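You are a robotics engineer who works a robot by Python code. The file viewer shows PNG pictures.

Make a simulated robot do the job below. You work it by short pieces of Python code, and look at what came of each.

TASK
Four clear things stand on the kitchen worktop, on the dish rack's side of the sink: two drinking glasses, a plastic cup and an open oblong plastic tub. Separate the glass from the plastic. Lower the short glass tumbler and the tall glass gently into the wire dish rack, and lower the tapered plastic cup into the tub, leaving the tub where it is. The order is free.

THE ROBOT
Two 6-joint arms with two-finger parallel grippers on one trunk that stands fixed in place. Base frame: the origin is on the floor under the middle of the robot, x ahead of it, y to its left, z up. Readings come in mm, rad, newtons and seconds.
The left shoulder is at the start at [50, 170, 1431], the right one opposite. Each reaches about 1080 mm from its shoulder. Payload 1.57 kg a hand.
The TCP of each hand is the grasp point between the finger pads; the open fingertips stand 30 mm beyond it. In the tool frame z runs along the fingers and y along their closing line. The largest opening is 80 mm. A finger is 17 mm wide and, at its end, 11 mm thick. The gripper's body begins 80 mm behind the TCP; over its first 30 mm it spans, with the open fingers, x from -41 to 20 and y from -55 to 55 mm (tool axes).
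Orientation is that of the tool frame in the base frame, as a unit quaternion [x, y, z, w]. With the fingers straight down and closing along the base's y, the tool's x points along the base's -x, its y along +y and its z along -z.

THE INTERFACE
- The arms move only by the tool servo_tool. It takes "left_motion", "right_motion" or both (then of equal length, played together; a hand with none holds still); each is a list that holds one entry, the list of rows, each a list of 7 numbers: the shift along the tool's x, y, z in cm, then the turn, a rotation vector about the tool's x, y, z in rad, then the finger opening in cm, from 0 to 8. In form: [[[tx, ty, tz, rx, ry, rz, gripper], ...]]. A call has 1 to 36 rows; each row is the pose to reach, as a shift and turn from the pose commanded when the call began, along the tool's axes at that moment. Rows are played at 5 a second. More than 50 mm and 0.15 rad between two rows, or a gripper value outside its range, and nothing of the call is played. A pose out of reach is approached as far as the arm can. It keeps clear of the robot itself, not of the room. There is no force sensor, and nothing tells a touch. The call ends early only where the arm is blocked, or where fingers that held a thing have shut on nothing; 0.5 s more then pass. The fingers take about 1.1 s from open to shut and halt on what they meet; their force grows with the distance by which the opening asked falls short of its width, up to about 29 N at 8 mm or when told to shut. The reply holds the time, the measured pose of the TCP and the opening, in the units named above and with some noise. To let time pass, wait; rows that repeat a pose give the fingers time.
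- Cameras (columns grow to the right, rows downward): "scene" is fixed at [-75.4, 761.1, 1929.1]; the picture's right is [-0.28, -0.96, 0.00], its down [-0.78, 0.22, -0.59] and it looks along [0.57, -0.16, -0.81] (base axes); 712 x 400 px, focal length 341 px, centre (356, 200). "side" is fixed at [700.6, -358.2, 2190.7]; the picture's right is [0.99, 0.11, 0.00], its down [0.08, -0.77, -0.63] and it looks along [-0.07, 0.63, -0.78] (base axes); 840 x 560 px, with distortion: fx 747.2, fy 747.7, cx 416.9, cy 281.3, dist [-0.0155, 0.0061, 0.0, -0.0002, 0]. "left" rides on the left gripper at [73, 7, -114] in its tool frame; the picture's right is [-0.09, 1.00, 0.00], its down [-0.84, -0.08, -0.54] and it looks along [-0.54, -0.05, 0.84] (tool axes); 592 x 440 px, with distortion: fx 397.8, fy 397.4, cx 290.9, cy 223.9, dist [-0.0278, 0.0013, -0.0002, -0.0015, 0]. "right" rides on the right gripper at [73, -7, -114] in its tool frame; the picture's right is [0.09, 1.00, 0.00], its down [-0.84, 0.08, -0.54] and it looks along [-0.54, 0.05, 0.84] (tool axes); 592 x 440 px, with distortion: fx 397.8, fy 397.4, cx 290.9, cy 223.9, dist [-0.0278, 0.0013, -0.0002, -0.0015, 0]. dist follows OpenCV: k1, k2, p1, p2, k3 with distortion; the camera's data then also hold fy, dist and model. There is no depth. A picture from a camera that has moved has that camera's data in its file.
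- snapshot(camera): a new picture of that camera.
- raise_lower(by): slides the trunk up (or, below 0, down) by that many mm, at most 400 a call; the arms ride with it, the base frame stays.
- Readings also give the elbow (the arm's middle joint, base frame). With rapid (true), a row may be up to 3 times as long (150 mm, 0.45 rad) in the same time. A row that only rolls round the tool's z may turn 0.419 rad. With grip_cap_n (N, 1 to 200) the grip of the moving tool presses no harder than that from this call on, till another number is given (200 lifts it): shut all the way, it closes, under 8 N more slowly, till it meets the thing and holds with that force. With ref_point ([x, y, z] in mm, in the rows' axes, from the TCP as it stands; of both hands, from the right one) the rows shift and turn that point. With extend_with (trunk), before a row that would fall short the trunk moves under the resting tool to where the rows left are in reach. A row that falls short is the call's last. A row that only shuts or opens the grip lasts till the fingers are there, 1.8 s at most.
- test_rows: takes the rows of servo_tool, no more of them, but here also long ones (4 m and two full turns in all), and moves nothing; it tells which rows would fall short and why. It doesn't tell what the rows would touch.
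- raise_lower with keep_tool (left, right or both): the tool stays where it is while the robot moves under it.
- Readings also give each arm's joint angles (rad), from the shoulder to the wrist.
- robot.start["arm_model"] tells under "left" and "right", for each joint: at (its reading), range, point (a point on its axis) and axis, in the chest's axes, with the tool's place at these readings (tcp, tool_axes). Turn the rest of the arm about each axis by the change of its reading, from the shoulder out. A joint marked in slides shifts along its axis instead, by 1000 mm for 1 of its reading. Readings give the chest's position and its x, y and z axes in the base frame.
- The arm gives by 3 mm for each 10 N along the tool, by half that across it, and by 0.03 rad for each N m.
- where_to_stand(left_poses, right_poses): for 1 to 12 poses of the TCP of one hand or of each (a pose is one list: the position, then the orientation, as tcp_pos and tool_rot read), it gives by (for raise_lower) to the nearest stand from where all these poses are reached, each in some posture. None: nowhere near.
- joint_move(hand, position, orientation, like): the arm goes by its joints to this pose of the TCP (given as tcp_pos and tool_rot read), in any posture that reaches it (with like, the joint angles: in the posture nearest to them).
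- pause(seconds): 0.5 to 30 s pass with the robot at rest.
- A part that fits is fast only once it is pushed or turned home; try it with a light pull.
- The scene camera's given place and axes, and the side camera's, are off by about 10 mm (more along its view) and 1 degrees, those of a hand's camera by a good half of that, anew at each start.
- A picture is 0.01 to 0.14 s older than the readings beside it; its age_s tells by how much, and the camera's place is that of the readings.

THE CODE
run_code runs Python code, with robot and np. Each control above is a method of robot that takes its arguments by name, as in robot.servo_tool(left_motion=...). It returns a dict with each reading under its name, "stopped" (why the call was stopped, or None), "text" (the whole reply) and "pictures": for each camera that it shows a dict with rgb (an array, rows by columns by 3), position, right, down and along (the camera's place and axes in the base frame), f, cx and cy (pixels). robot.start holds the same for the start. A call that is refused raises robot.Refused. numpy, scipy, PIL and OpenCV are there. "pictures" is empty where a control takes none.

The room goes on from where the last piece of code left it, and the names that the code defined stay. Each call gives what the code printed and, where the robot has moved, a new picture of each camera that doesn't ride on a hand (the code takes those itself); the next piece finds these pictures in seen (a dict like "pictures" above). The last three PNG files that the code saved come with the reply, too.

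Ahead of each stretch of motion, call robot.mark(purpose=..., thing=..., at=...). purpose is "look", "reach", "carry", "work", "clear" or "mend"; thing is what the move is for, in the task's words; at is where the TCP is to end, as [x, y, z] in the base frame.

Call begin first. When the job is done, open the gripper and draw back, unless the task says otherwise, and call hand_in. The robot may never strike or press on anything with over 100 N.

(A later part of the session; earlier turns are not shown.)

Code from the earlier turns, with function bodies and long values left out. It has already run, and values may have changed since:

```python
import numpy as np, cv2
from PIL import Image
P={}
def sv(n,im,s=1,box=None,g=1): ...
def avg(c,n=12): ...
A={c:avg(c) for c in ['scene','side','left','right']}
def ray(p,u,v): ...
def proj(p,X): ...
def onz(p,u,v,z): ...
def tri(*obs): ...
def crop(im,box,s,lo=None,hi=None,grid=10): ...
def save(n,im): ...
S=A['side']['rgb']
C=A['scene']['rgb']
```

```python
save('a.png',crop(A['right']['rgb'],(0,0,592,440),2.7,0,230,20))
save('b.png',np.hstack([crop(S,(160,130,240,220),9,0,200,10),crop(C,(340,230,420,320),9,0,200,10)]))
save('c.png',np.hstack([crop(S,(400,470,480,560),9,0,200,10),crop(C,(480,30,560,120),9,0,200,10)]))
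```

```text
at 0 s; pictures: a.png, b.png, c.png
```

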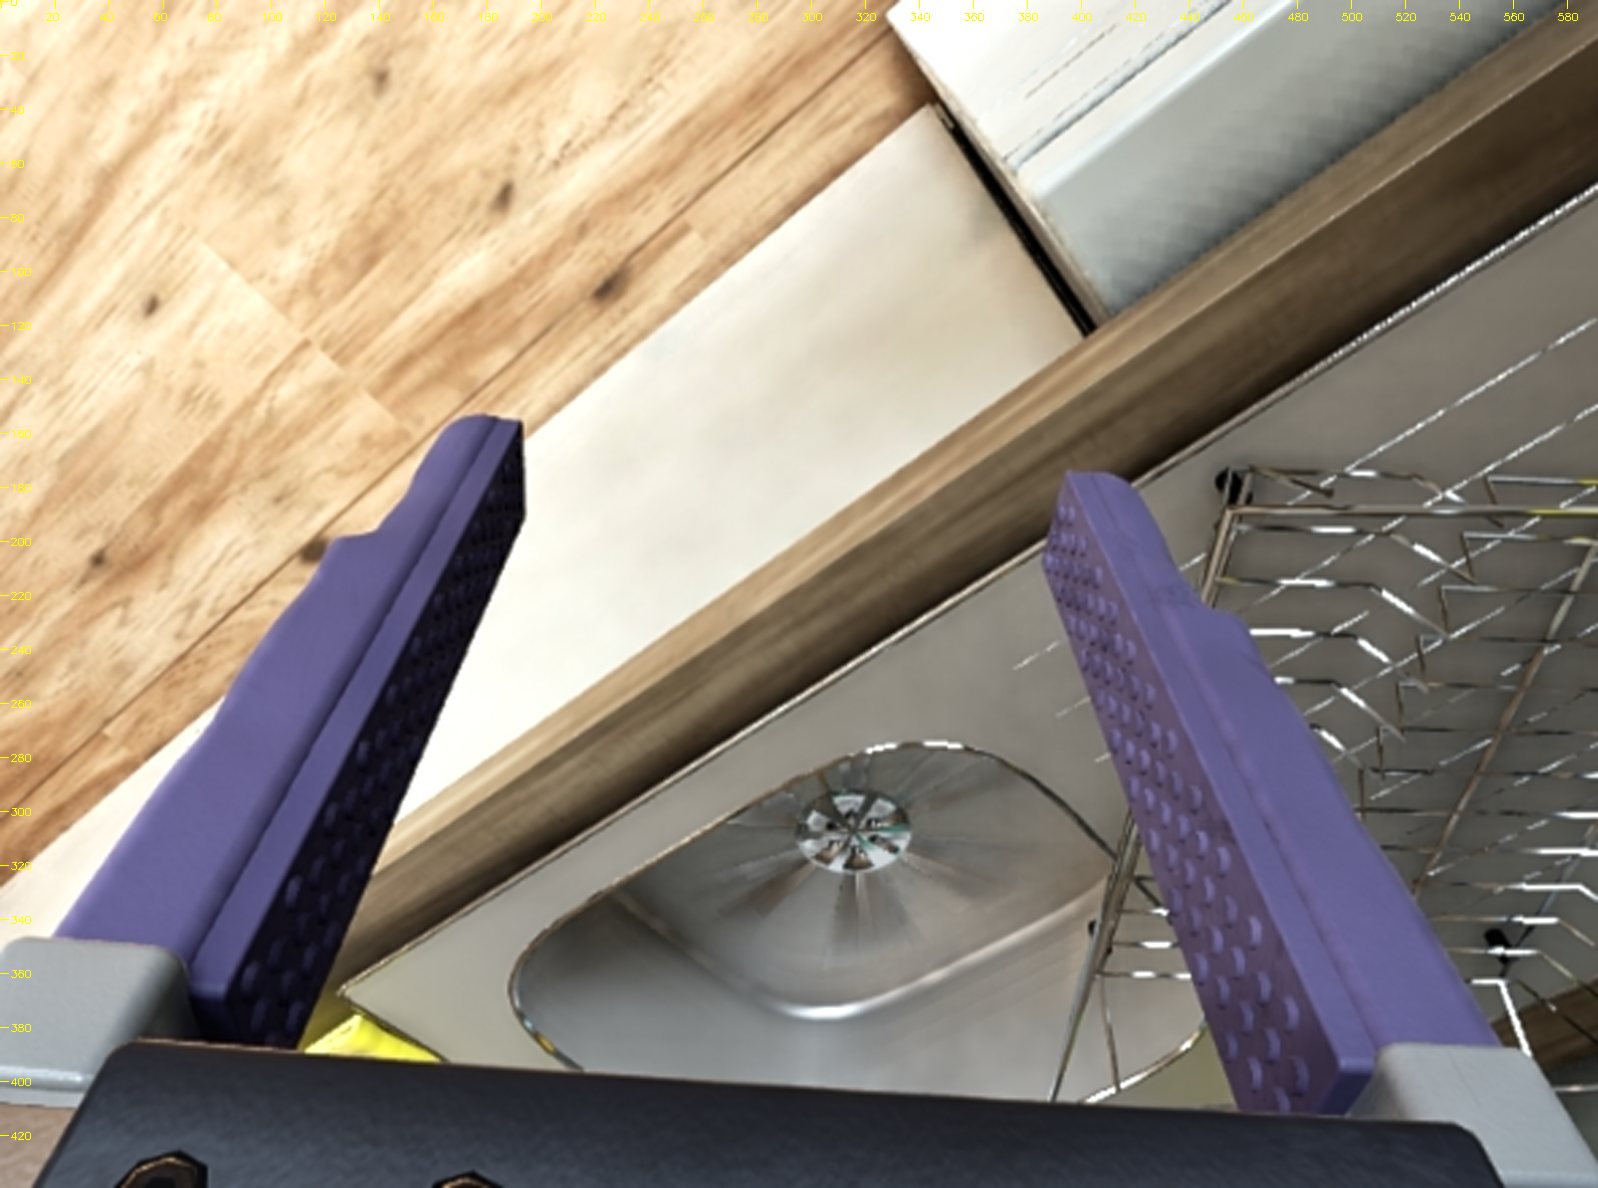

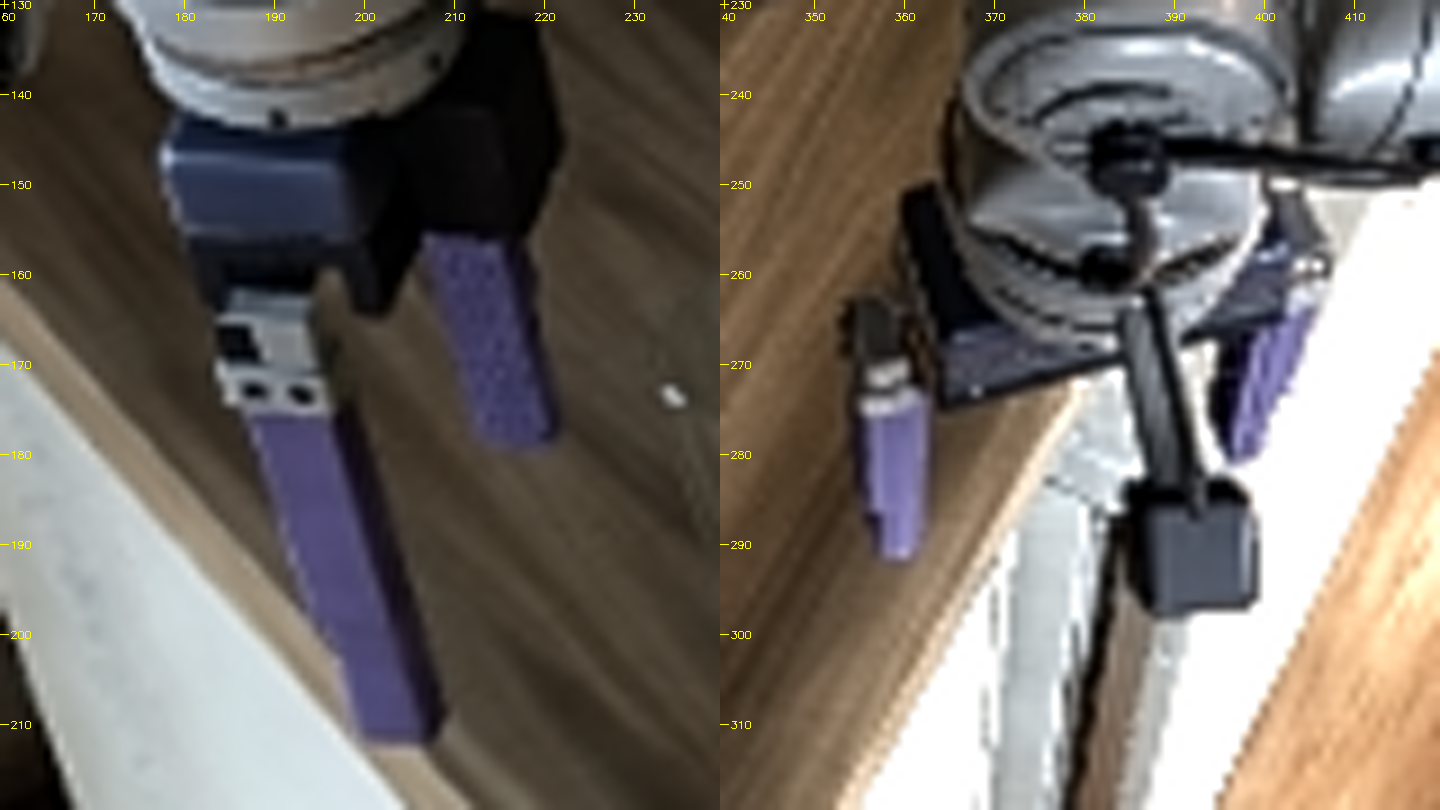

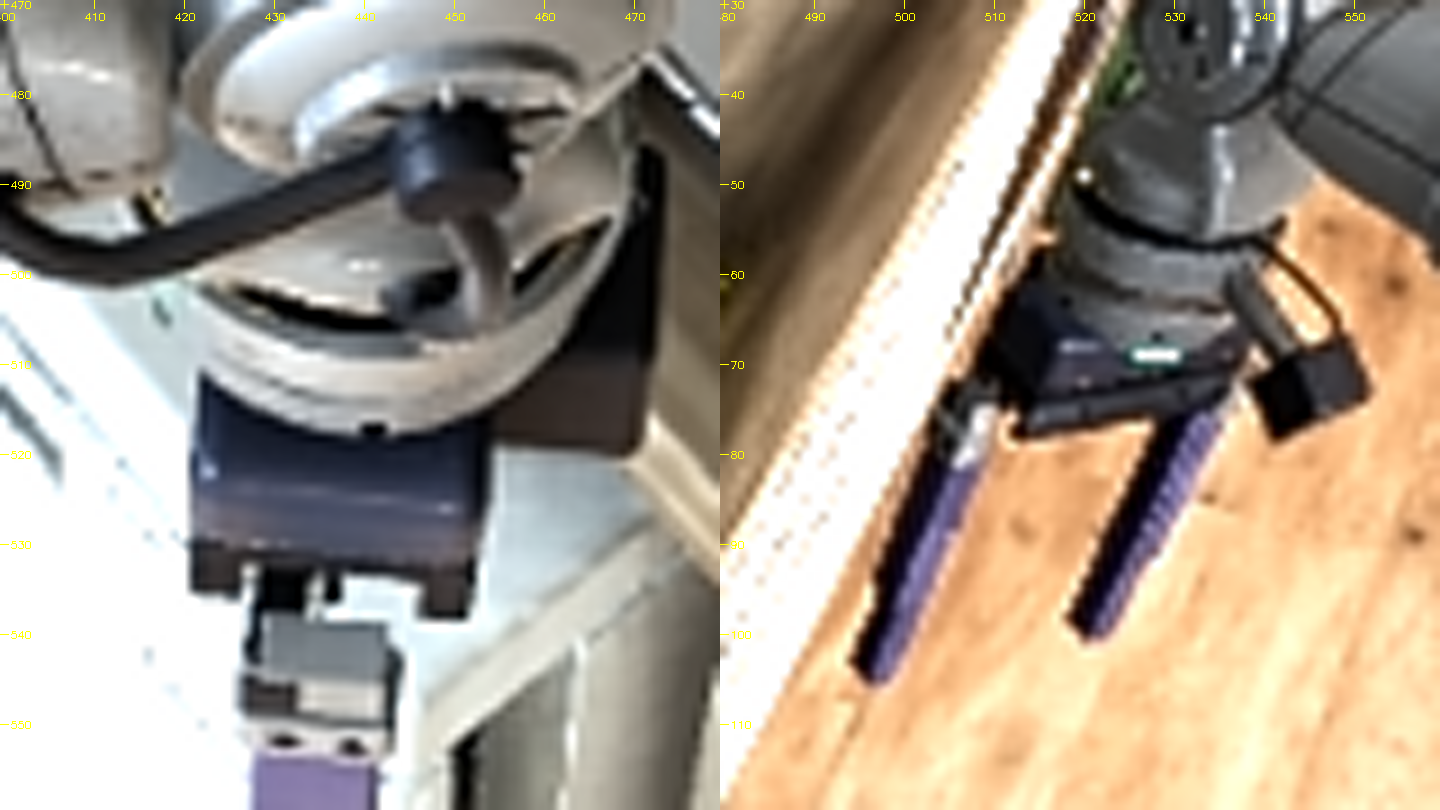

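```python
from scipy.spatial.transform import Rotation as Rot
from scipy.optimize import least_squares
st=robot.start
def toolpt(st,h,p): return np.array(st[h+'_tcp_pos'])+Rot.from_quat(st[h+'_tool_rot']).apply(p)
def corr(p,x):
    q=dict(p); R=np.array([p['right'],p['down'],p['along']]).T
    R2=R@Rot.from_rotvec(x[3:6]).as_matrix()
    q['position']=np.array(p['position'])+R@x[:3]; q['right'],q['down'],q['along']=R2.T
    return q
V={'S':('side',A['side']),'C':('scene',A['scene']),'L':('left',A['left']),'R':('right',A['right'])}
pts={
'plFL':{'C':(410.9,187.8),'S':(407.5,405.3),'L':(142.5,353.2)},
'plBL':{'C':(307.1,143.8),'S':(574.8,289)},
'plFR':{'C':(477.8,73.5),'R':(124.7,366.5)},
'tw1':{'C':(408.4,192.8),'S':(398.8,389.8),'L':(149.5,346.5)},
'tw2':{'C':(321.9,155.5),'S':(533.8,298.2)},
'tw3':{'C':(308.4,171.6),'S':(505.3,272)},
'f1':{'S':(498.2,380.3),'C':(377.4,158.1)},
'f2':{'S':(640.5,385.8),'C':(354.1,114.2),'R':(553.2,346.9)},
'f3':{'S':(502.3,491.2),'C':(430.2,143.1),'R':(454.7,177.3)},
'f4':{'S':(659.2,497.5),'C':(402.1,101.6),'R':(405.8,344)},
'r1':{'S':(482.8,342),'C':(372.8,154.6)},
'r2':{'S':(663.8,349),'C':(342.8,98.5)},
'r4':{'S':(698.8,497.5),'C':(409.5,78.9)},
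'r3':{'S':(487,489.5),'C':(448.1,131.2),'R':(455,188.8)},
'plug':{'S':(501.2,217.2),'C':(270,179)},
'estop':{'C':(486,324.5),'L':(56,28)},
}
known=[('S',toolpt(st,'left',[0,-45.5,30]),(204.2,210.6)),('S',toolpt(st,'left',[0,45.5,30]),(217,177.8)),
('C',toolpt(st,'left',[0,45.5,30]),(359.3,291)),('C',toolpt(st,'left',[0,-45.5,30]),(397.4,280)),
('C',toolpt(st,'right',[0,45.5,30]),(496.5,104.5)),('C',toolpt(st,'right',[0,-45.5,30]),(520.4,99.5)),
('L',toolpt(st,'left',[0,-40,30]),(190.6,181.3)),('L',toolpt(st,'left',[0,40,30]),(394.1,163.5)),
('R',toolpt(st,'right',[0,-40,30]),(193.3,174)),('R',toolpt(st,'right',[0,40,30]),(390.3,192))]
for v,X,uv in known: print(v,proj(V[v][1],X).round(1),uv)
for k,o in pts.items(): print(k,tri(*[(V[v][1],*uv) for v,uv in o.items()]))
cams=['side','scene','left','right']
def BA():
    names=list(pts)
    X0=np.array([tri(*[(V[v][1],*uv) for v,uv in pts[k].items()])[0] for k in names])
    def res(x):
        cx={c:x[6*i:6*i+6] for i,c in enumerate(cams)}
        W={v:corr(p,cx[c]) for v,(c,p) in V.items()}
        X=dict(zip(names,x[24:].reshape(-1,3)));r=[]
        for k in names:
            for v,uv in pts[k].items(): r+=list((proj(W[v],X[k])[0]-uv)/0.7)
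        for v,Xk,uv in known: r+=list((proj(W[v],Xk)[0]-uv)/(1.0 if V[v][0] in('side','scene') else 3))
        for c in cams:
            s=1 if c in('side','scene') else .55
            r+=list(cx[c][:3]/(np.array([7,7,12])*s))+list(cx[c][3:]/(0.012*s))
        r+=[(X['plFL'][2]-X['plBL'][2])/1,(X['plFL'][2]-X['plFR'][2])/1]
        r+=[(X['r1'][2]-X[k][2])/1.5 for k in('r2','r3','r4')]+[(X['f1'][2]-X[k][2])/2 for k in('f2','f3','f4')]
        return np.array(r)
    s=least_squares(res,np.r_[np.zeros(24),X0.ravel()],x_scale='jac',loss='soft_l1')
    cx={c:s.x[6*i:6*i+6] for i,c in enumerate(cams)}
    print('cost',s.cost,'max',np.abs(s.fun).max())
    for c in cams: print(c,cx[c][:3].round(1),np.degrees(cx[c][3:]).round(2))
    X=dict(zip(names,s.x[24:].reshape(-1,3)))
    for k in X: print(k,X[k].round(1))
    return cx,X
CX,X=BA()
W={v:corr(p,CX[c]) for v,(c,p) in V.items()}
```

```text
S [[210.7 210.2]] (204.2, 210.6)
S [[223.6 177.4]] (217, 177.8)
C [[354.9 291.2]] (359.3, 291)
C [[392.6 280.7]] (397.4, 280)
C [[491.9 108.3]] (496.5, 104.5)
C [[515.7 103.5]] (520.4, 99.5)
L [[193.5 191.9]] (190.6, 181.3)
L [[390.8 175.4]] (394.1, 163.5)
R [[192.1 175. ]] (193.3, 174)
R [[387.7 191.4]] (390.3, 192)
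plFL (array([612.5, 359.6, 927.2]), [16.4, 6.7, 14.7])
plBL (array([934.9, 672.2, 946.6]), [7.3, 7.3])
plFR (array([1144.9, -191.7,  962.9]), [15.9, 15.9])
tw1 (array([589.1, 382.2, 937. ]), [15.9, 3.7, 14.5])
tw2 (array([846.8, 630.1, 955.8]), [6.9, 6.9])
tw3 (array([784.3, 697.3, 952.2]), [5.7, 5.7])
f1 (array([780.5, 424.2, 949.5]), [6.4, 6.4])
f2 (array([1055.9,  441. ,  941.8]), [4.4, 11.2, 7.9])
f3 (array([794. , 195.8, 952.9]), [4.1, 8.7, 5.0])
f4 (array([1066.8,  214.4,  948.1]), [3.8, 14.4, 11.2])
r1 (array([ 742.2,  460. , 1019.8]), [4.1, 4.1])
r2 (array([1084.5,  482.6, 1019.4]), [5.9, 5.9])
r4 (array([1103.7,  178.3, 1044.5]), [5.6, 5.6])
r3 (array([ 762.2,  155.6, 1039. ]), [2.3, 4.1, 1.8])
plug (array([768.2, 839.4, 974.4]), [5.5, 5.5])
estop (array([208.5,  41.5, 251.1]), [18.5, 18.5])
cost 26.93107586741438 max 3.50642453227597
side [ 2.6  0.3 -4.1] [ 0.08  0.42 -0.14]
scene [-4.1 -6.  10.8] [-0.7  -0.34  0.31]
left [0.5 1.7 0.9] [-1.02 -0.3   0.12]
right [-0.7 -2.4  0.8] [-0.92 -0.05 -0.14]
plFL [620.2 363.8 924.5]
plBL [950.2 687.5 924.7]
plFR [1185.9 -207.4  924.5]
tw1 [596.8 386.3 933.6]
tw2 [859.7 643.5 936.5]
tw3 [796.8 711.3 934.4]
f1 [792.  436.5 926.4]
f2 [1071.9  453.4  926.4]
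f3 [806.1 206.8 926.1]
f4 [1085.7  223.8  926.3]
r1 [ 753.   467.9 1009.9]
r2 [1099.4  489.7 1008.6]
r4 [1126.1  191.  1010.9]
r3 [ 775.9  167.  1013. ]
plug [780.8 854.2 958.8]
estop [214.5  51.7 253. ]
at 0 s; pictures: none, as the robot has not moved
```

```python
def ortho(p,z,x0,x1,y0,y1,res=1.0):
    xs=np.arange(x0,x1,res); ys=np.arange(y1,y0,-res)
    gx,gy=np.meshgrid(xs,ys); Xw=np.c_[gx.ravel(),gy.ravel(),np.full(gx.size,z)]
    Xc=(Xw-p['position'])@np.array([p['right'],p['down'],p['along']]).T
    x=Xc[:,0]/Xc[:,2];y=Xc[:,1]/Xc[:,2];k=p.get('dist',np.zeros(5));r2=x*x+y*y
    f=1+k[0]*r2+k[1]*r2**2
    xd=x*f+2*k[2]*x*y+k[3]*(r2+2*x*x); yd=y*f+k[2]*(r2+2*y*y)+2*k[3]*x*y
    u=(p['f']*xd+p['cx']);v=(p.get('fy',p['f'])*yd+p['cy']); u[Xc[:,2]<=0]=-100
    return cv2.remap(p['rgb'].astype(np.float32),u.reshape(gx.shape).astype(np.float32),v.reshape(gx.shape).astype(np.float32),cv2.INTER_CUBIC)
def gam(im,g=0.6): return (255*np.clip(im/255.,0,1)**g).astype(np.uint8)
for n,v in zip('abc','SCL'):
    save(n+'.png',gam(ortho(W[v],920,0,1300,0,1300,1.1)))
```

```text
at 0 s; pictures: a.png, b.png, c.png
```

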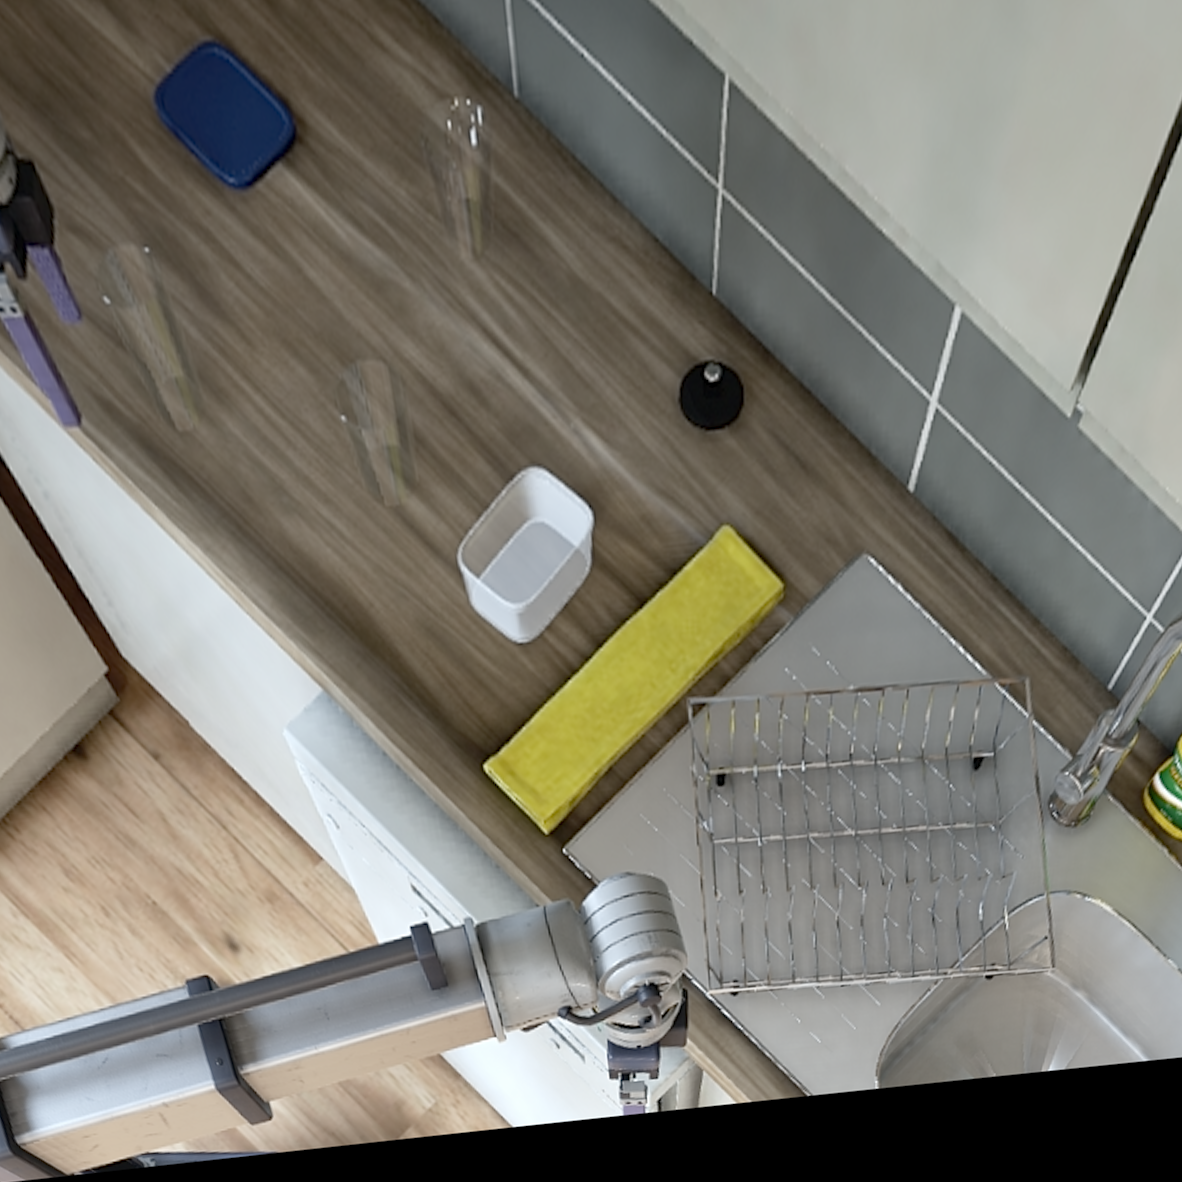

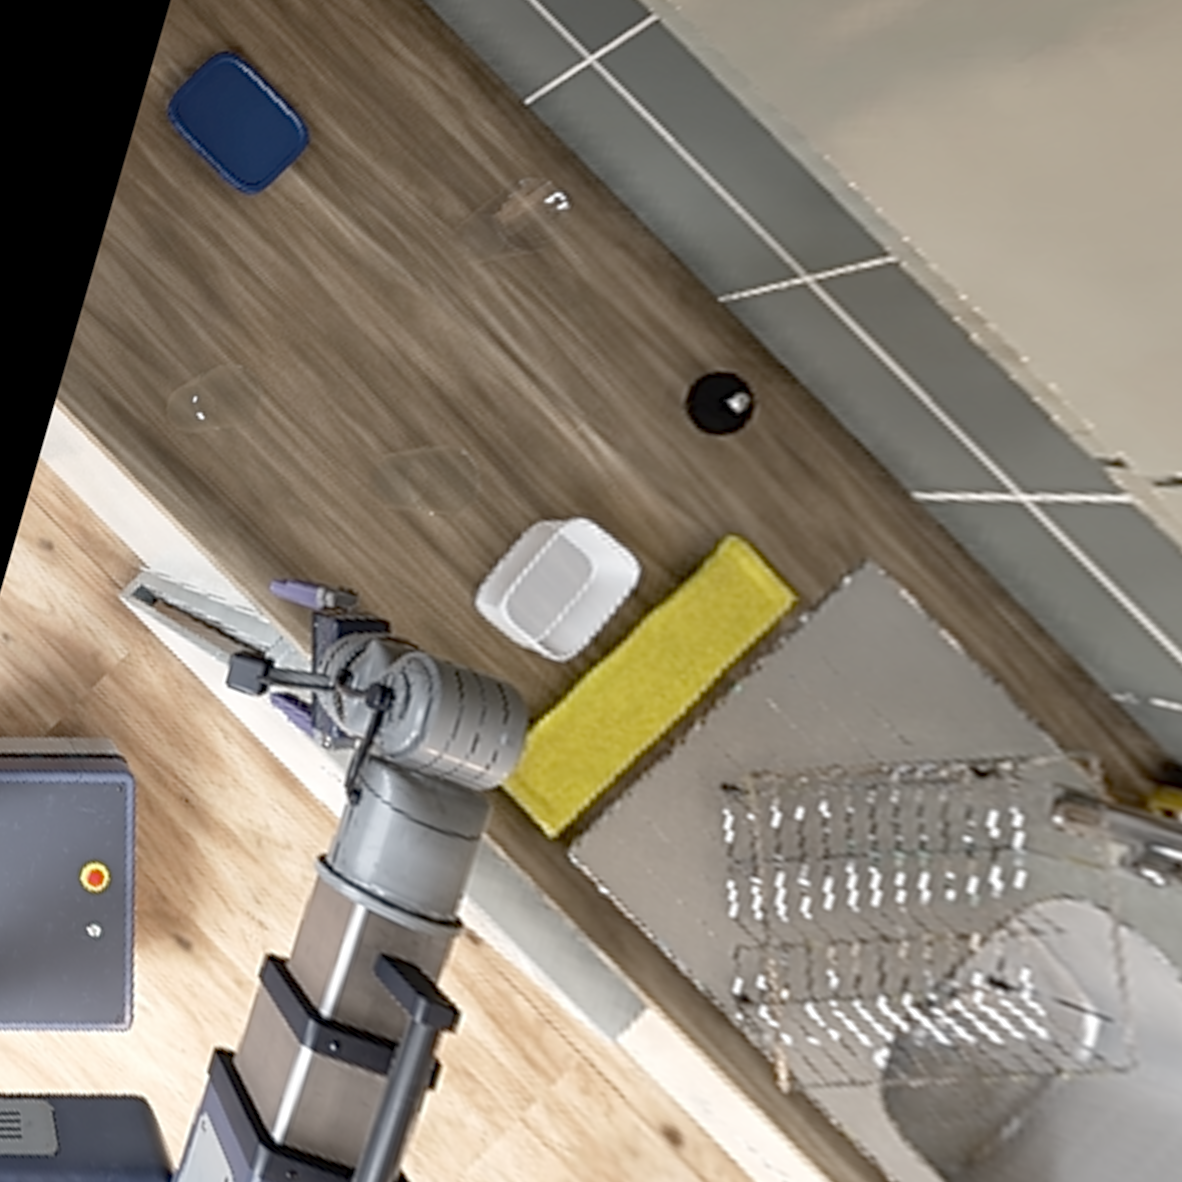

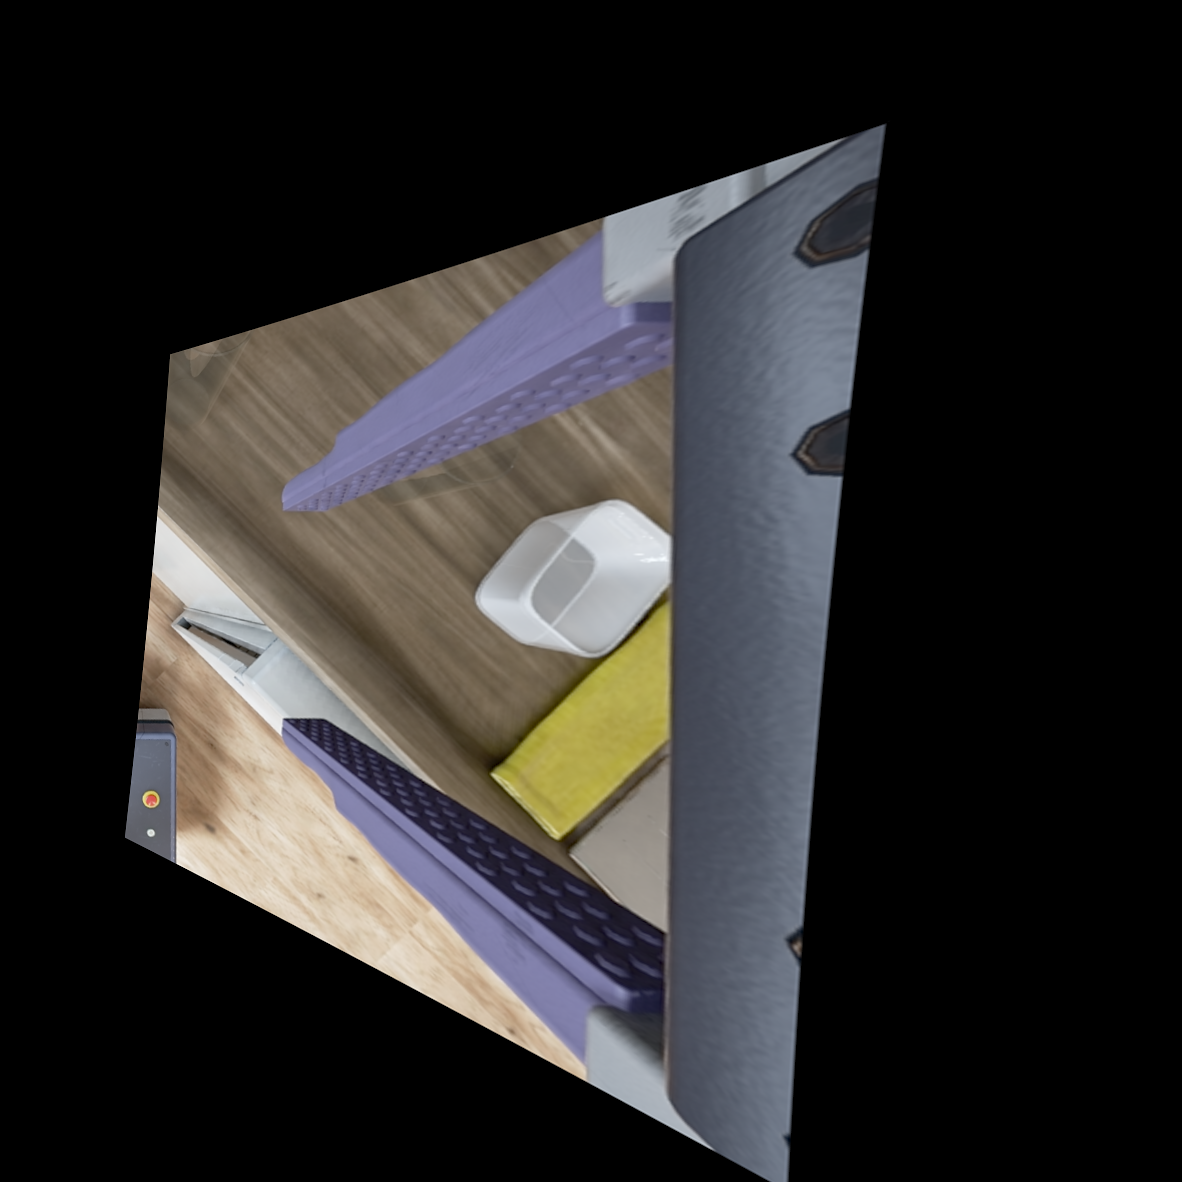

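```python
def o2p(v,i,j): return tuple(proj(W[v],[1.1*i,1300-1.1*j,920])[0])
for k,(s,c) in {'t1':((517,97),(525,103)),'t2':((714,294),(719,300)),'t3':((911,491),(913,496)),'x2':((720,190),(810,279)),'x3':((933,400),(1022,498)),'lid':((225,115),(238,122)),'plb':((712,397),(720,403))}.items():
    pts[k]={'S':o2p('S',*s),'C':o2p('C',*c)}
CX,X=BA()
W={v:corr(p,CX[c]) for v,(c,p) in V.items()}
save('a.png',crop(S,(320,0,840,340),3,0,200,20))
save('b.png',crop(C,(0,0,400,400),3.5,0,200,20))
```

```text
cost 28.880700541245815 max 3.439196067766984
side [ 2.2  2.2 -3.6] [ 0.15  0.45 -0.09]
scene [-3.4 -4.6 10.7] [-0.64 -0.37  0.25]
left [0.6 1.6 1.2] [-1.03 -0.33  0.09]
right [-0.6 -2.4  0.7] [-0.92 -0.07 -0.18]
plFL [620.3 363.8 924.6]
plBL [950.3 687.4 924.8]
plFR [1186.4 -207.6  924.6]
tw1 [596.7 386.3 933.8]
tw2 [859.9 643.6 936.3]
tw3 [797.  711.5 934.3]
f1 [791.9 436.5 926.4]
f2 [1071.8  453.2  926.3]
f3 [806.  206.6 926.1]
f4 [1085.4  223.6  926.4]
r1 [ 753.1  467.7 1010.1]
r2 [1099.3  489.2 1008.6]
r4 [1125.4  190.3 1011.1]
r3 [ 775.7  166.7 1013.4]
plug [781.1 854.5 958.5]
estop [214.9  51.9 254.6]
t1 [ 570.4 1182.4  929.8]
t2 [785.2 969.1 927.1]
t3 [1001.   755.4  924.5]
x2 [ 785.3  967.4 1029.2]
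x3 [ 998.6  754.8 1028.7]
lid [ 254.4 1157.6  935.8]
plb [783.2 855.5 928.8]
at 0 s; pictures: a.png, b.png
```

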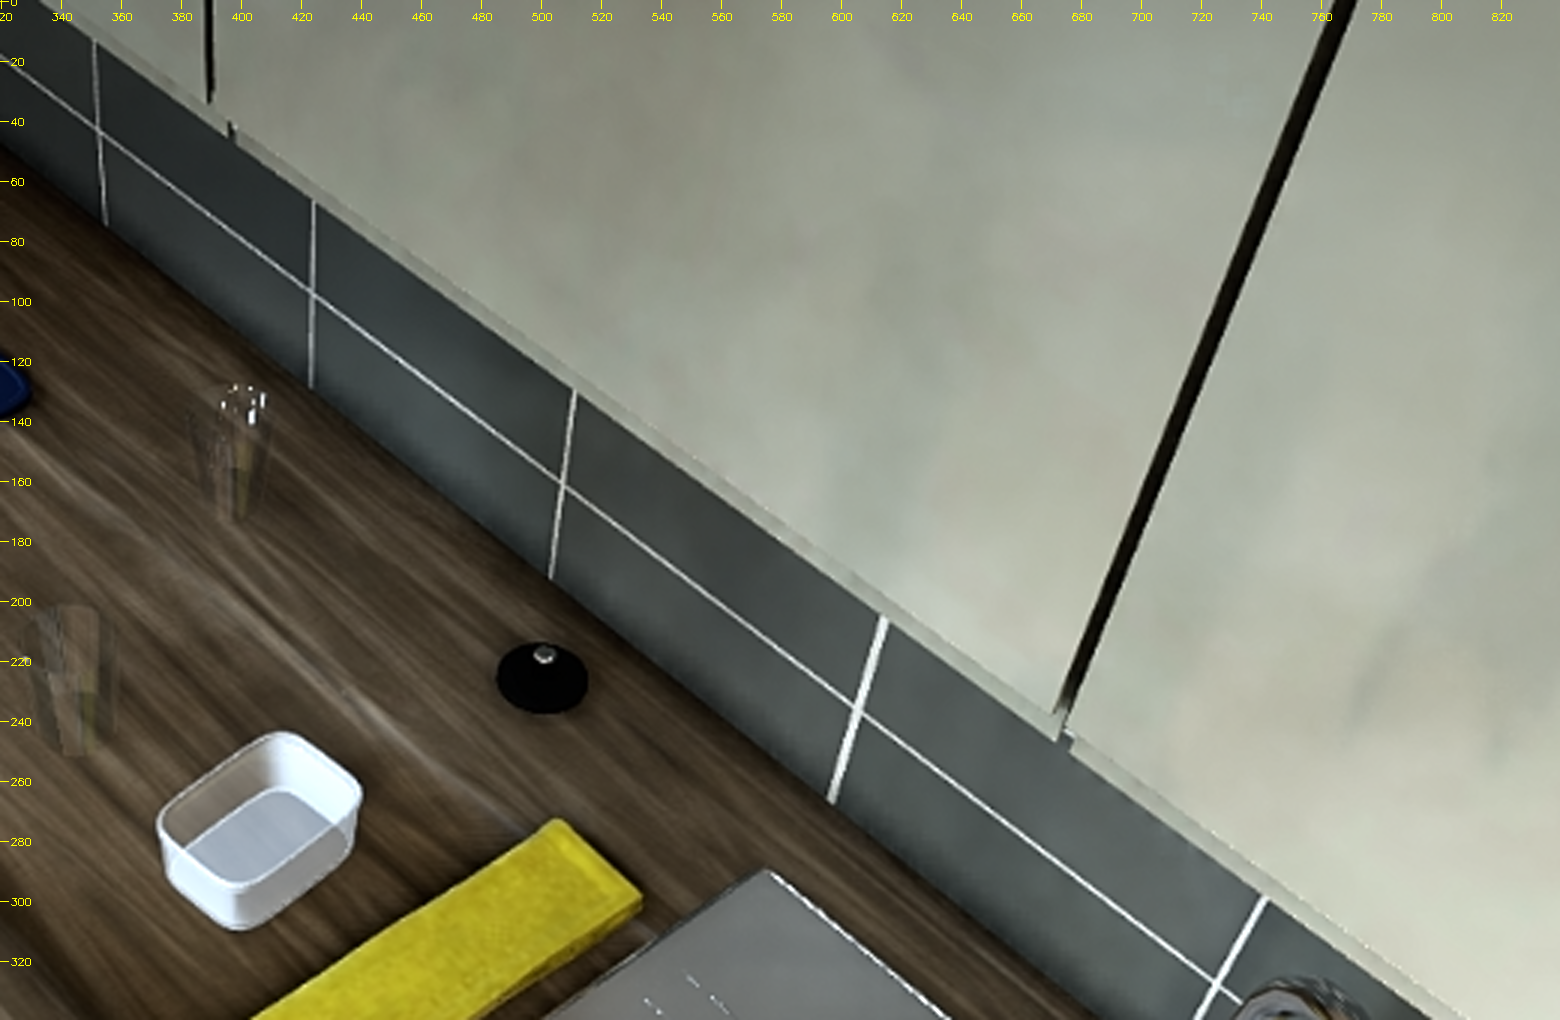

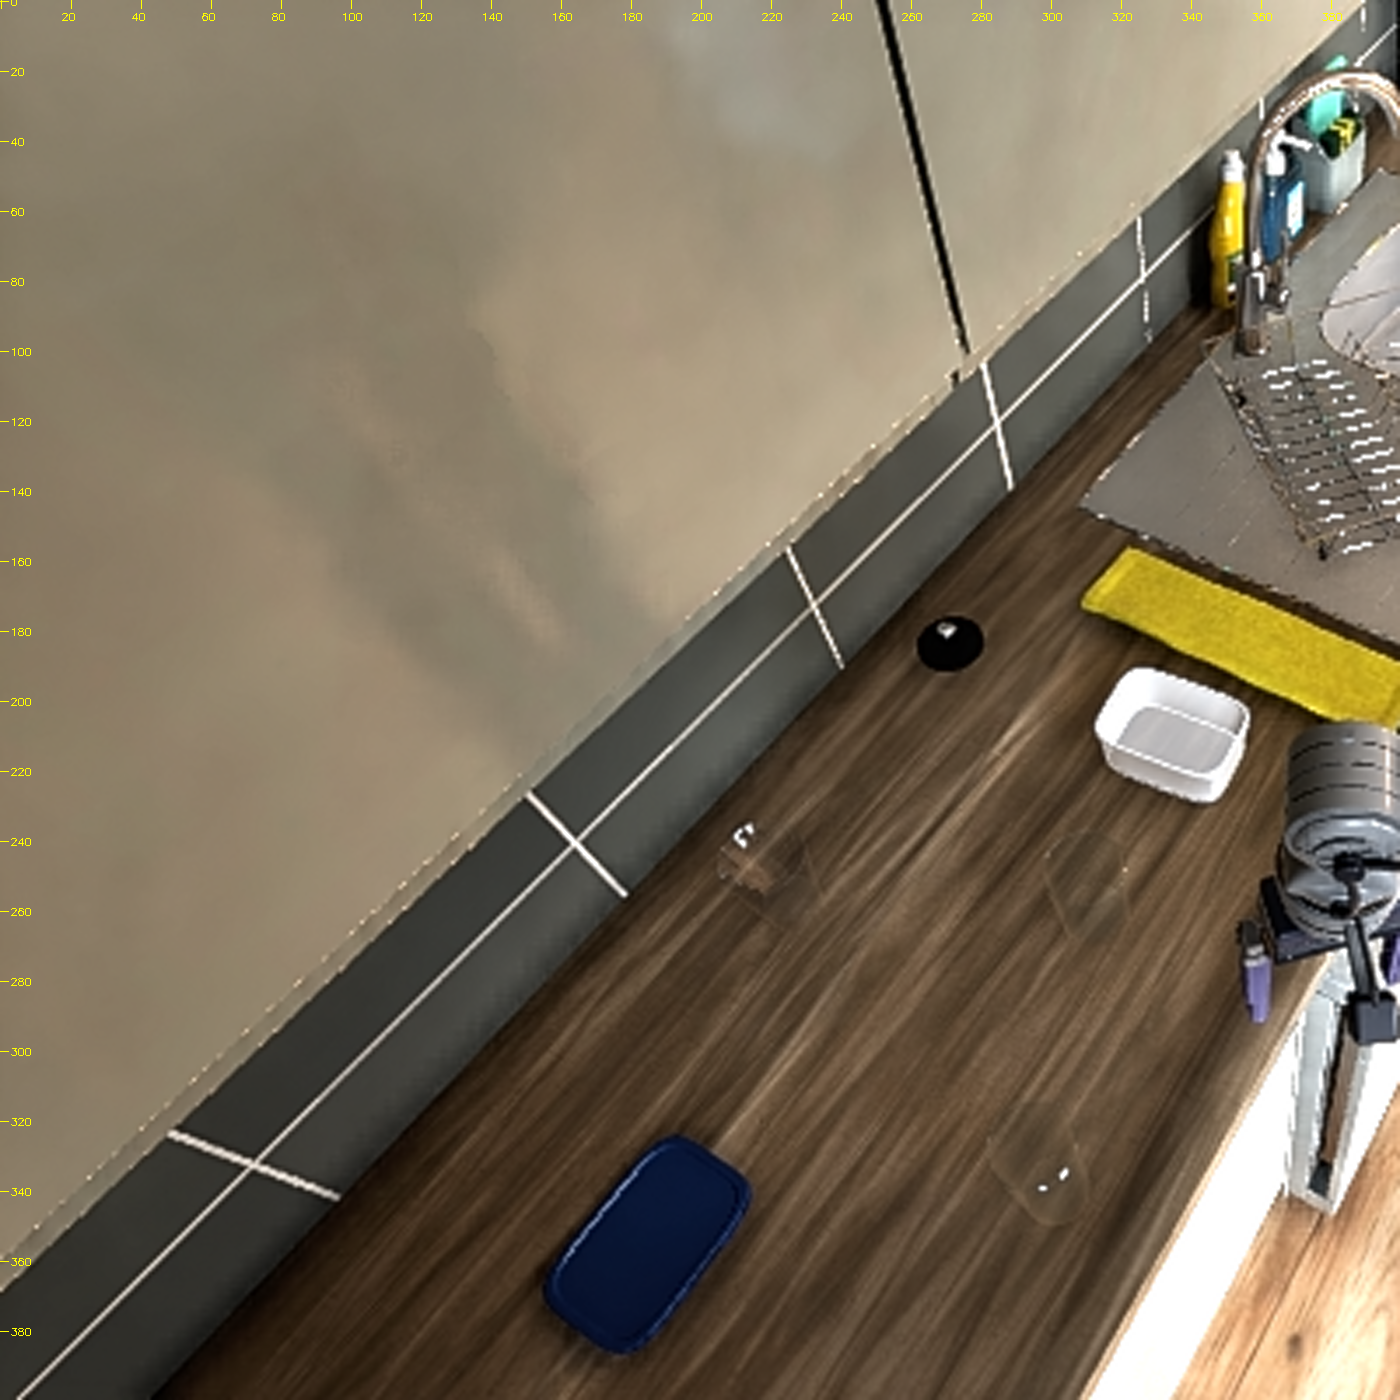

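```python
def BA():
    names=list(pts)
    X0=np.array([tri(*[(V[v][1],*uv) for v,uv in pts[k].items()])[0] for k in names])
    def res(x):
        cx={c:x[6*i:6*i+6] for i,c in enumerate(cams)}
        W={v:corr(p,cx[c]) for v,(c,p) in V.items()}
        X=dict(zip(names,x[24:].reshape(-1,3)));r=[]
        for k in names:
            for v,uv in pts[k].items(): r+=list((proj(W[v],X[k])[0]-uv)/0.7)
        for v,Xk,uv in known: r+=list((proj(W[v],Xk)[0]-uv)/(1.0 if V[v][0] in('side','scene') else 3))
        for c in cams:
            s=1 if c in('side','scene') else .55
            r+=list(cx[c][:3]/(np.array([7,7,12])*s))+list(cx[c][3:]/(0.012*s))
        r+=[(X['plFL'][2]-X['plBL'][2])/1,(X['plFL'][2]-X['plFR'][2])/1]
        r+=[(X['plFL'][2]-3-X[k][2])/1.5 for k in('t1','t2','t3')]
        r+=[(X['r1'][2]-X[k][2])/1.5 for k in('r2','r3','r4')]+[(X['f1'][2]-X[k][2])/2 for k in('f2','f3','f4')]
        return np.array(r)
    s=least_squares(res,np.r_[np.zeros(24),X0.ravel()],x_scale='jac',loss='soft_l1')
    cx={c:s.x[6*i:6*i+6] for i,c in enumerate(cams)}
    print('cost',s.cost,'max',np.abs(s.fun).max())
    for c in cams: print(c,cx[c][:3].round(1),np.degrees(cx[c][3:]).round(2))
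    X=dict(zip(names,s.x[24:].reshape(-1,3)))
    print({k:X[k].round(1).tolist() for k in X})
    return cx,X
pts['t0']={'S':(355,74.7),'C':(96.5,341.7)}; pts['x0']={'S':(352.8,43.3),'C':(72,332)}
pts['x1']={'S':(423.5,97.2),'C':(164,240.5)}
CX,X=BA()
W={v:corr(p,CX[c]) for v,(c,p) in V.items()}
def plane(p,a,b):
    o,d1=ray(p,*a);_,d2=ray(p,*b);n=np.cross(d1,d2);n/=np.linalg.norm(n);return n,n@o
n1,c1=plane(W['S'],(424,66),(742,298));n2,c2=plane(W['C'],(48,322),(281,103))
for t in(-600,0,600):
    q=np.linalg.solve([n1,n2,[1,-1,0]],[c1,c2,t]);print('cab edge',q.round(),(q[0]+q[1])/2**.5)
print('wall',(X['t2'][0]+X['t2'][1])/2**.5, tri((W['S'],674,246),(W['C'],272.5,109)))
print('tall top',tri((W['S'],246,167.2),(W['C'],294,325.5)),'bot',tri((W['S'],255.5,208.5),(W['C'],301,339.5)))
print('short top',tri((W['S'],342,212.3),(W['C'],309.5,247.3)),'bot',tri((W['S'],345,241),(W['C'],313,260.5)))
print('cup top',tri((W['S'],396,137.5),(W['C'],217,244.5)),'bot',tri((W['S'],397,164.5),(W['C'],226,258)))
```

```text
cost 30.43781739915183 max 3.629155431611143
side [ 0.7 -1.1 -3. ] [ 0.01  0.5  -0.06]
scene [-4.5 -5.4  8.8] [-0.72 -0.31  0.12]
left [0.7 1.6 0.9] [-1.04 -0.36  0.11]
right [-0.4 -2.3  0.6] [-0.88 -0.11 -0.21]
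{'plFL': [619.8, 363.5, 925.3], 'plBL': [950.0, 686.7, 925.2], 'plFR': [1185.4, -207.4, 925.2], 'tw1': [596.3, 386.1, 934.1], 'tw2': [860.1, 644.0, 934.6], 'tw3': [797.2, 712.1, 932.3], 'f1': [791.8, 436.5, 925.7], 'f2': [1071.8, 453.4, 925.4], 'f3': [805.8, 206.6, 925.5], 'f4': [1085.4, 223.6, 925.7], 'r1': [752.9, 467.7, 1009.6], 'r2': [1099.3, 489.1, 1008.2], 'r4': [1125.3, 190.3, 1010.6], 'r3': [775.4, 166.5, 1013.5], 'plug': [781.4, 855.5, 956.0], 'estop': [215.7, 42.5, 238.7], 't1': [571.2, 1186.2, 922.9], 't2': [786.0, 971.3, 922.6], 't3': [1001.5, 756.1, 922.2], 'x2': [785.7, 968.8, 1026.5], 'x3': [999.0, 755.7, 1026.6], 'lid': [254.0, 1160.0, 931.2], 'plb': [783.6, 856.4, 926.2], 't0': [356.0, 1399.0, 927.6], 'x0': [355.7, 1397.9, 1029.2], 'x1': [569.2, 1184.4, 1028.0]}
cab edge [ 112.  712. 1827.] 582.5170624468741
cab edge [ 242.  242. 2086.] 341.59908780978054
cab edge [ 371. -229. 2345.] 100.68111317268661
wall 1242.6144112484901 (array([1162.2,  795.1,  964.7]), [4.8, 4.8])
tall top (array([ 204.8,  848.4, 1060.5]), [2.1, 2.1]) bot (array([204. , 849.9, 928. ]), [1.5, 1.5])
short top (array([ 430.3,  770.5, 1019.8]), [0.3, 0.3]) bot (array([431. , 769.7, 927.7]), [0.5, 0.5])
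cup top (array([ 517.5, 1035.3, 1017.5]), [0.3, 0.3]) bot (array([ 517.8, 1037.2,  928.3]), [0.8, 0.8])
at 0 s; pictures: none, as the robot has not moved
```

```python
nw=np.array([1,1,0])/2**.5; tw=np.array([1,-1,0])/2**.5
def onn(p,u,v,n):
    o,d=ray(p,u,v); q=o+d*(n-o@nw)/(d@nw); return round(q@tw),round(q[2])
for dep in(0,100,200,250,300,330,360,400):
    n=1242-dep
    print(dep,onn(W['S'],389.5,34,n),onn(W['S'],674.5,237,n),onn(W['C'],275.5,101,n), 'scene left end',onn(W['C'],0,360,n),'side right end',onn(W['S'],839,360,n),'low edge',onn(W['S'],511,129,n),onn(W['C'],225,155,n))
def circ(c,z,r,n=60):
    a=np.linspace(0,2*np.pi,n); return np.c_[c[0]+r*np.cos(a),c[1]+r*np.sin(a),np.full(n,z)]
def ov(p,box,s,curves,lo=None,hi=None,grid=10):
    im=crop(p['rgb'],box,s,lo,hi,grid)
    for c in curves:
        for u,v in proj(p,c):
            if abs(u)<5000 and abs(v)<5000: cv2.circle(im,(int((u-box[0]+.5)*s),int((v-box[1]+.5)*s)),1,(0,255,255),-1)
    return im
G={'tall':dict(c=(204.5,849),z0=923,z1=1060,r0=27,r1=33),'short':dict(c=(430.5,770),z0=923,z1=1020,r0=30,r1=35),'cup':dict(c=(517.5,1036),z0=923,z1=1018,r0=24,r1=35)}
def cv(g,n=30): return [circ(g['c'],g['z0'],g['r0'],n),circ(g['c'],g['z1'],g['r1'],n)]
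save('a.png',np.hstack([ov(W['S'],b,8,cv(G[k])) for k,b in zip(G,[(220,145,285,230),(310,185,375,270),(365,110,430,195)])]))
save('b.png',np.hstack([ov(W['C'],b,10,cv(G[k])) for k,b in zip(G,[(270,300,325,365),(285,220,340,285),(195,220,250,285)])]))
save('c.png',np.hstack([ov(W['L'],b,6,cv(G[k],60),10,90) for k,b in zip(G,[(472,0,592,120),(370,200,490,320)])]))
```

```text
0 (-573, 1138) (316, 1144) (152, 1131) scene left end (-834, 1127) side right end (669, 1137) low edge (-132, 1119) (-127, 1109)
100 (-441, 1244) (359, 1249) (53, 1237) scene left end (-800, 1234) side right end (677, 1242) low edge (-44, 1227) (-188, 1218)
200 (-309, 1349) (403, 1354) (-45, 1343) scene left end (-767, 1341) side right end (685, 1348) low edge (44, 1334) (-249, 1327)
250 (-242, 1402) (424, 1407) (-94, 1396) scene left end (-751, 1394) side right end (689, 1401) low edge (88, 1388) (-280, 1381)
300 (-176, 1455) (446, 1459) (-144, 1449) scene left end (-734, 1447) side right end (694, 1454) low edge (132, 1442) (-311, 1436)
330 (-137, 1487) (459, 1491) (-173, 1481) scene left end (-724, 1479) side right end (696, 1485) low edge (159, 1474) (-329, 1469)
360 (-97, 1518) (472, 1522) (-203, 1513) scene left end (-714, 1511) side right end (698, 1517) low edge (185, 1506) (-347, 1501)
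400 (-44, 1560) (490, 1564) (-242, 1555) scene left end (-701, 1554) side right end (702, 1559) low edge (221, 1549) (-372, 1545)
at 0 s; pictures: a.png, b.png, c.png
```

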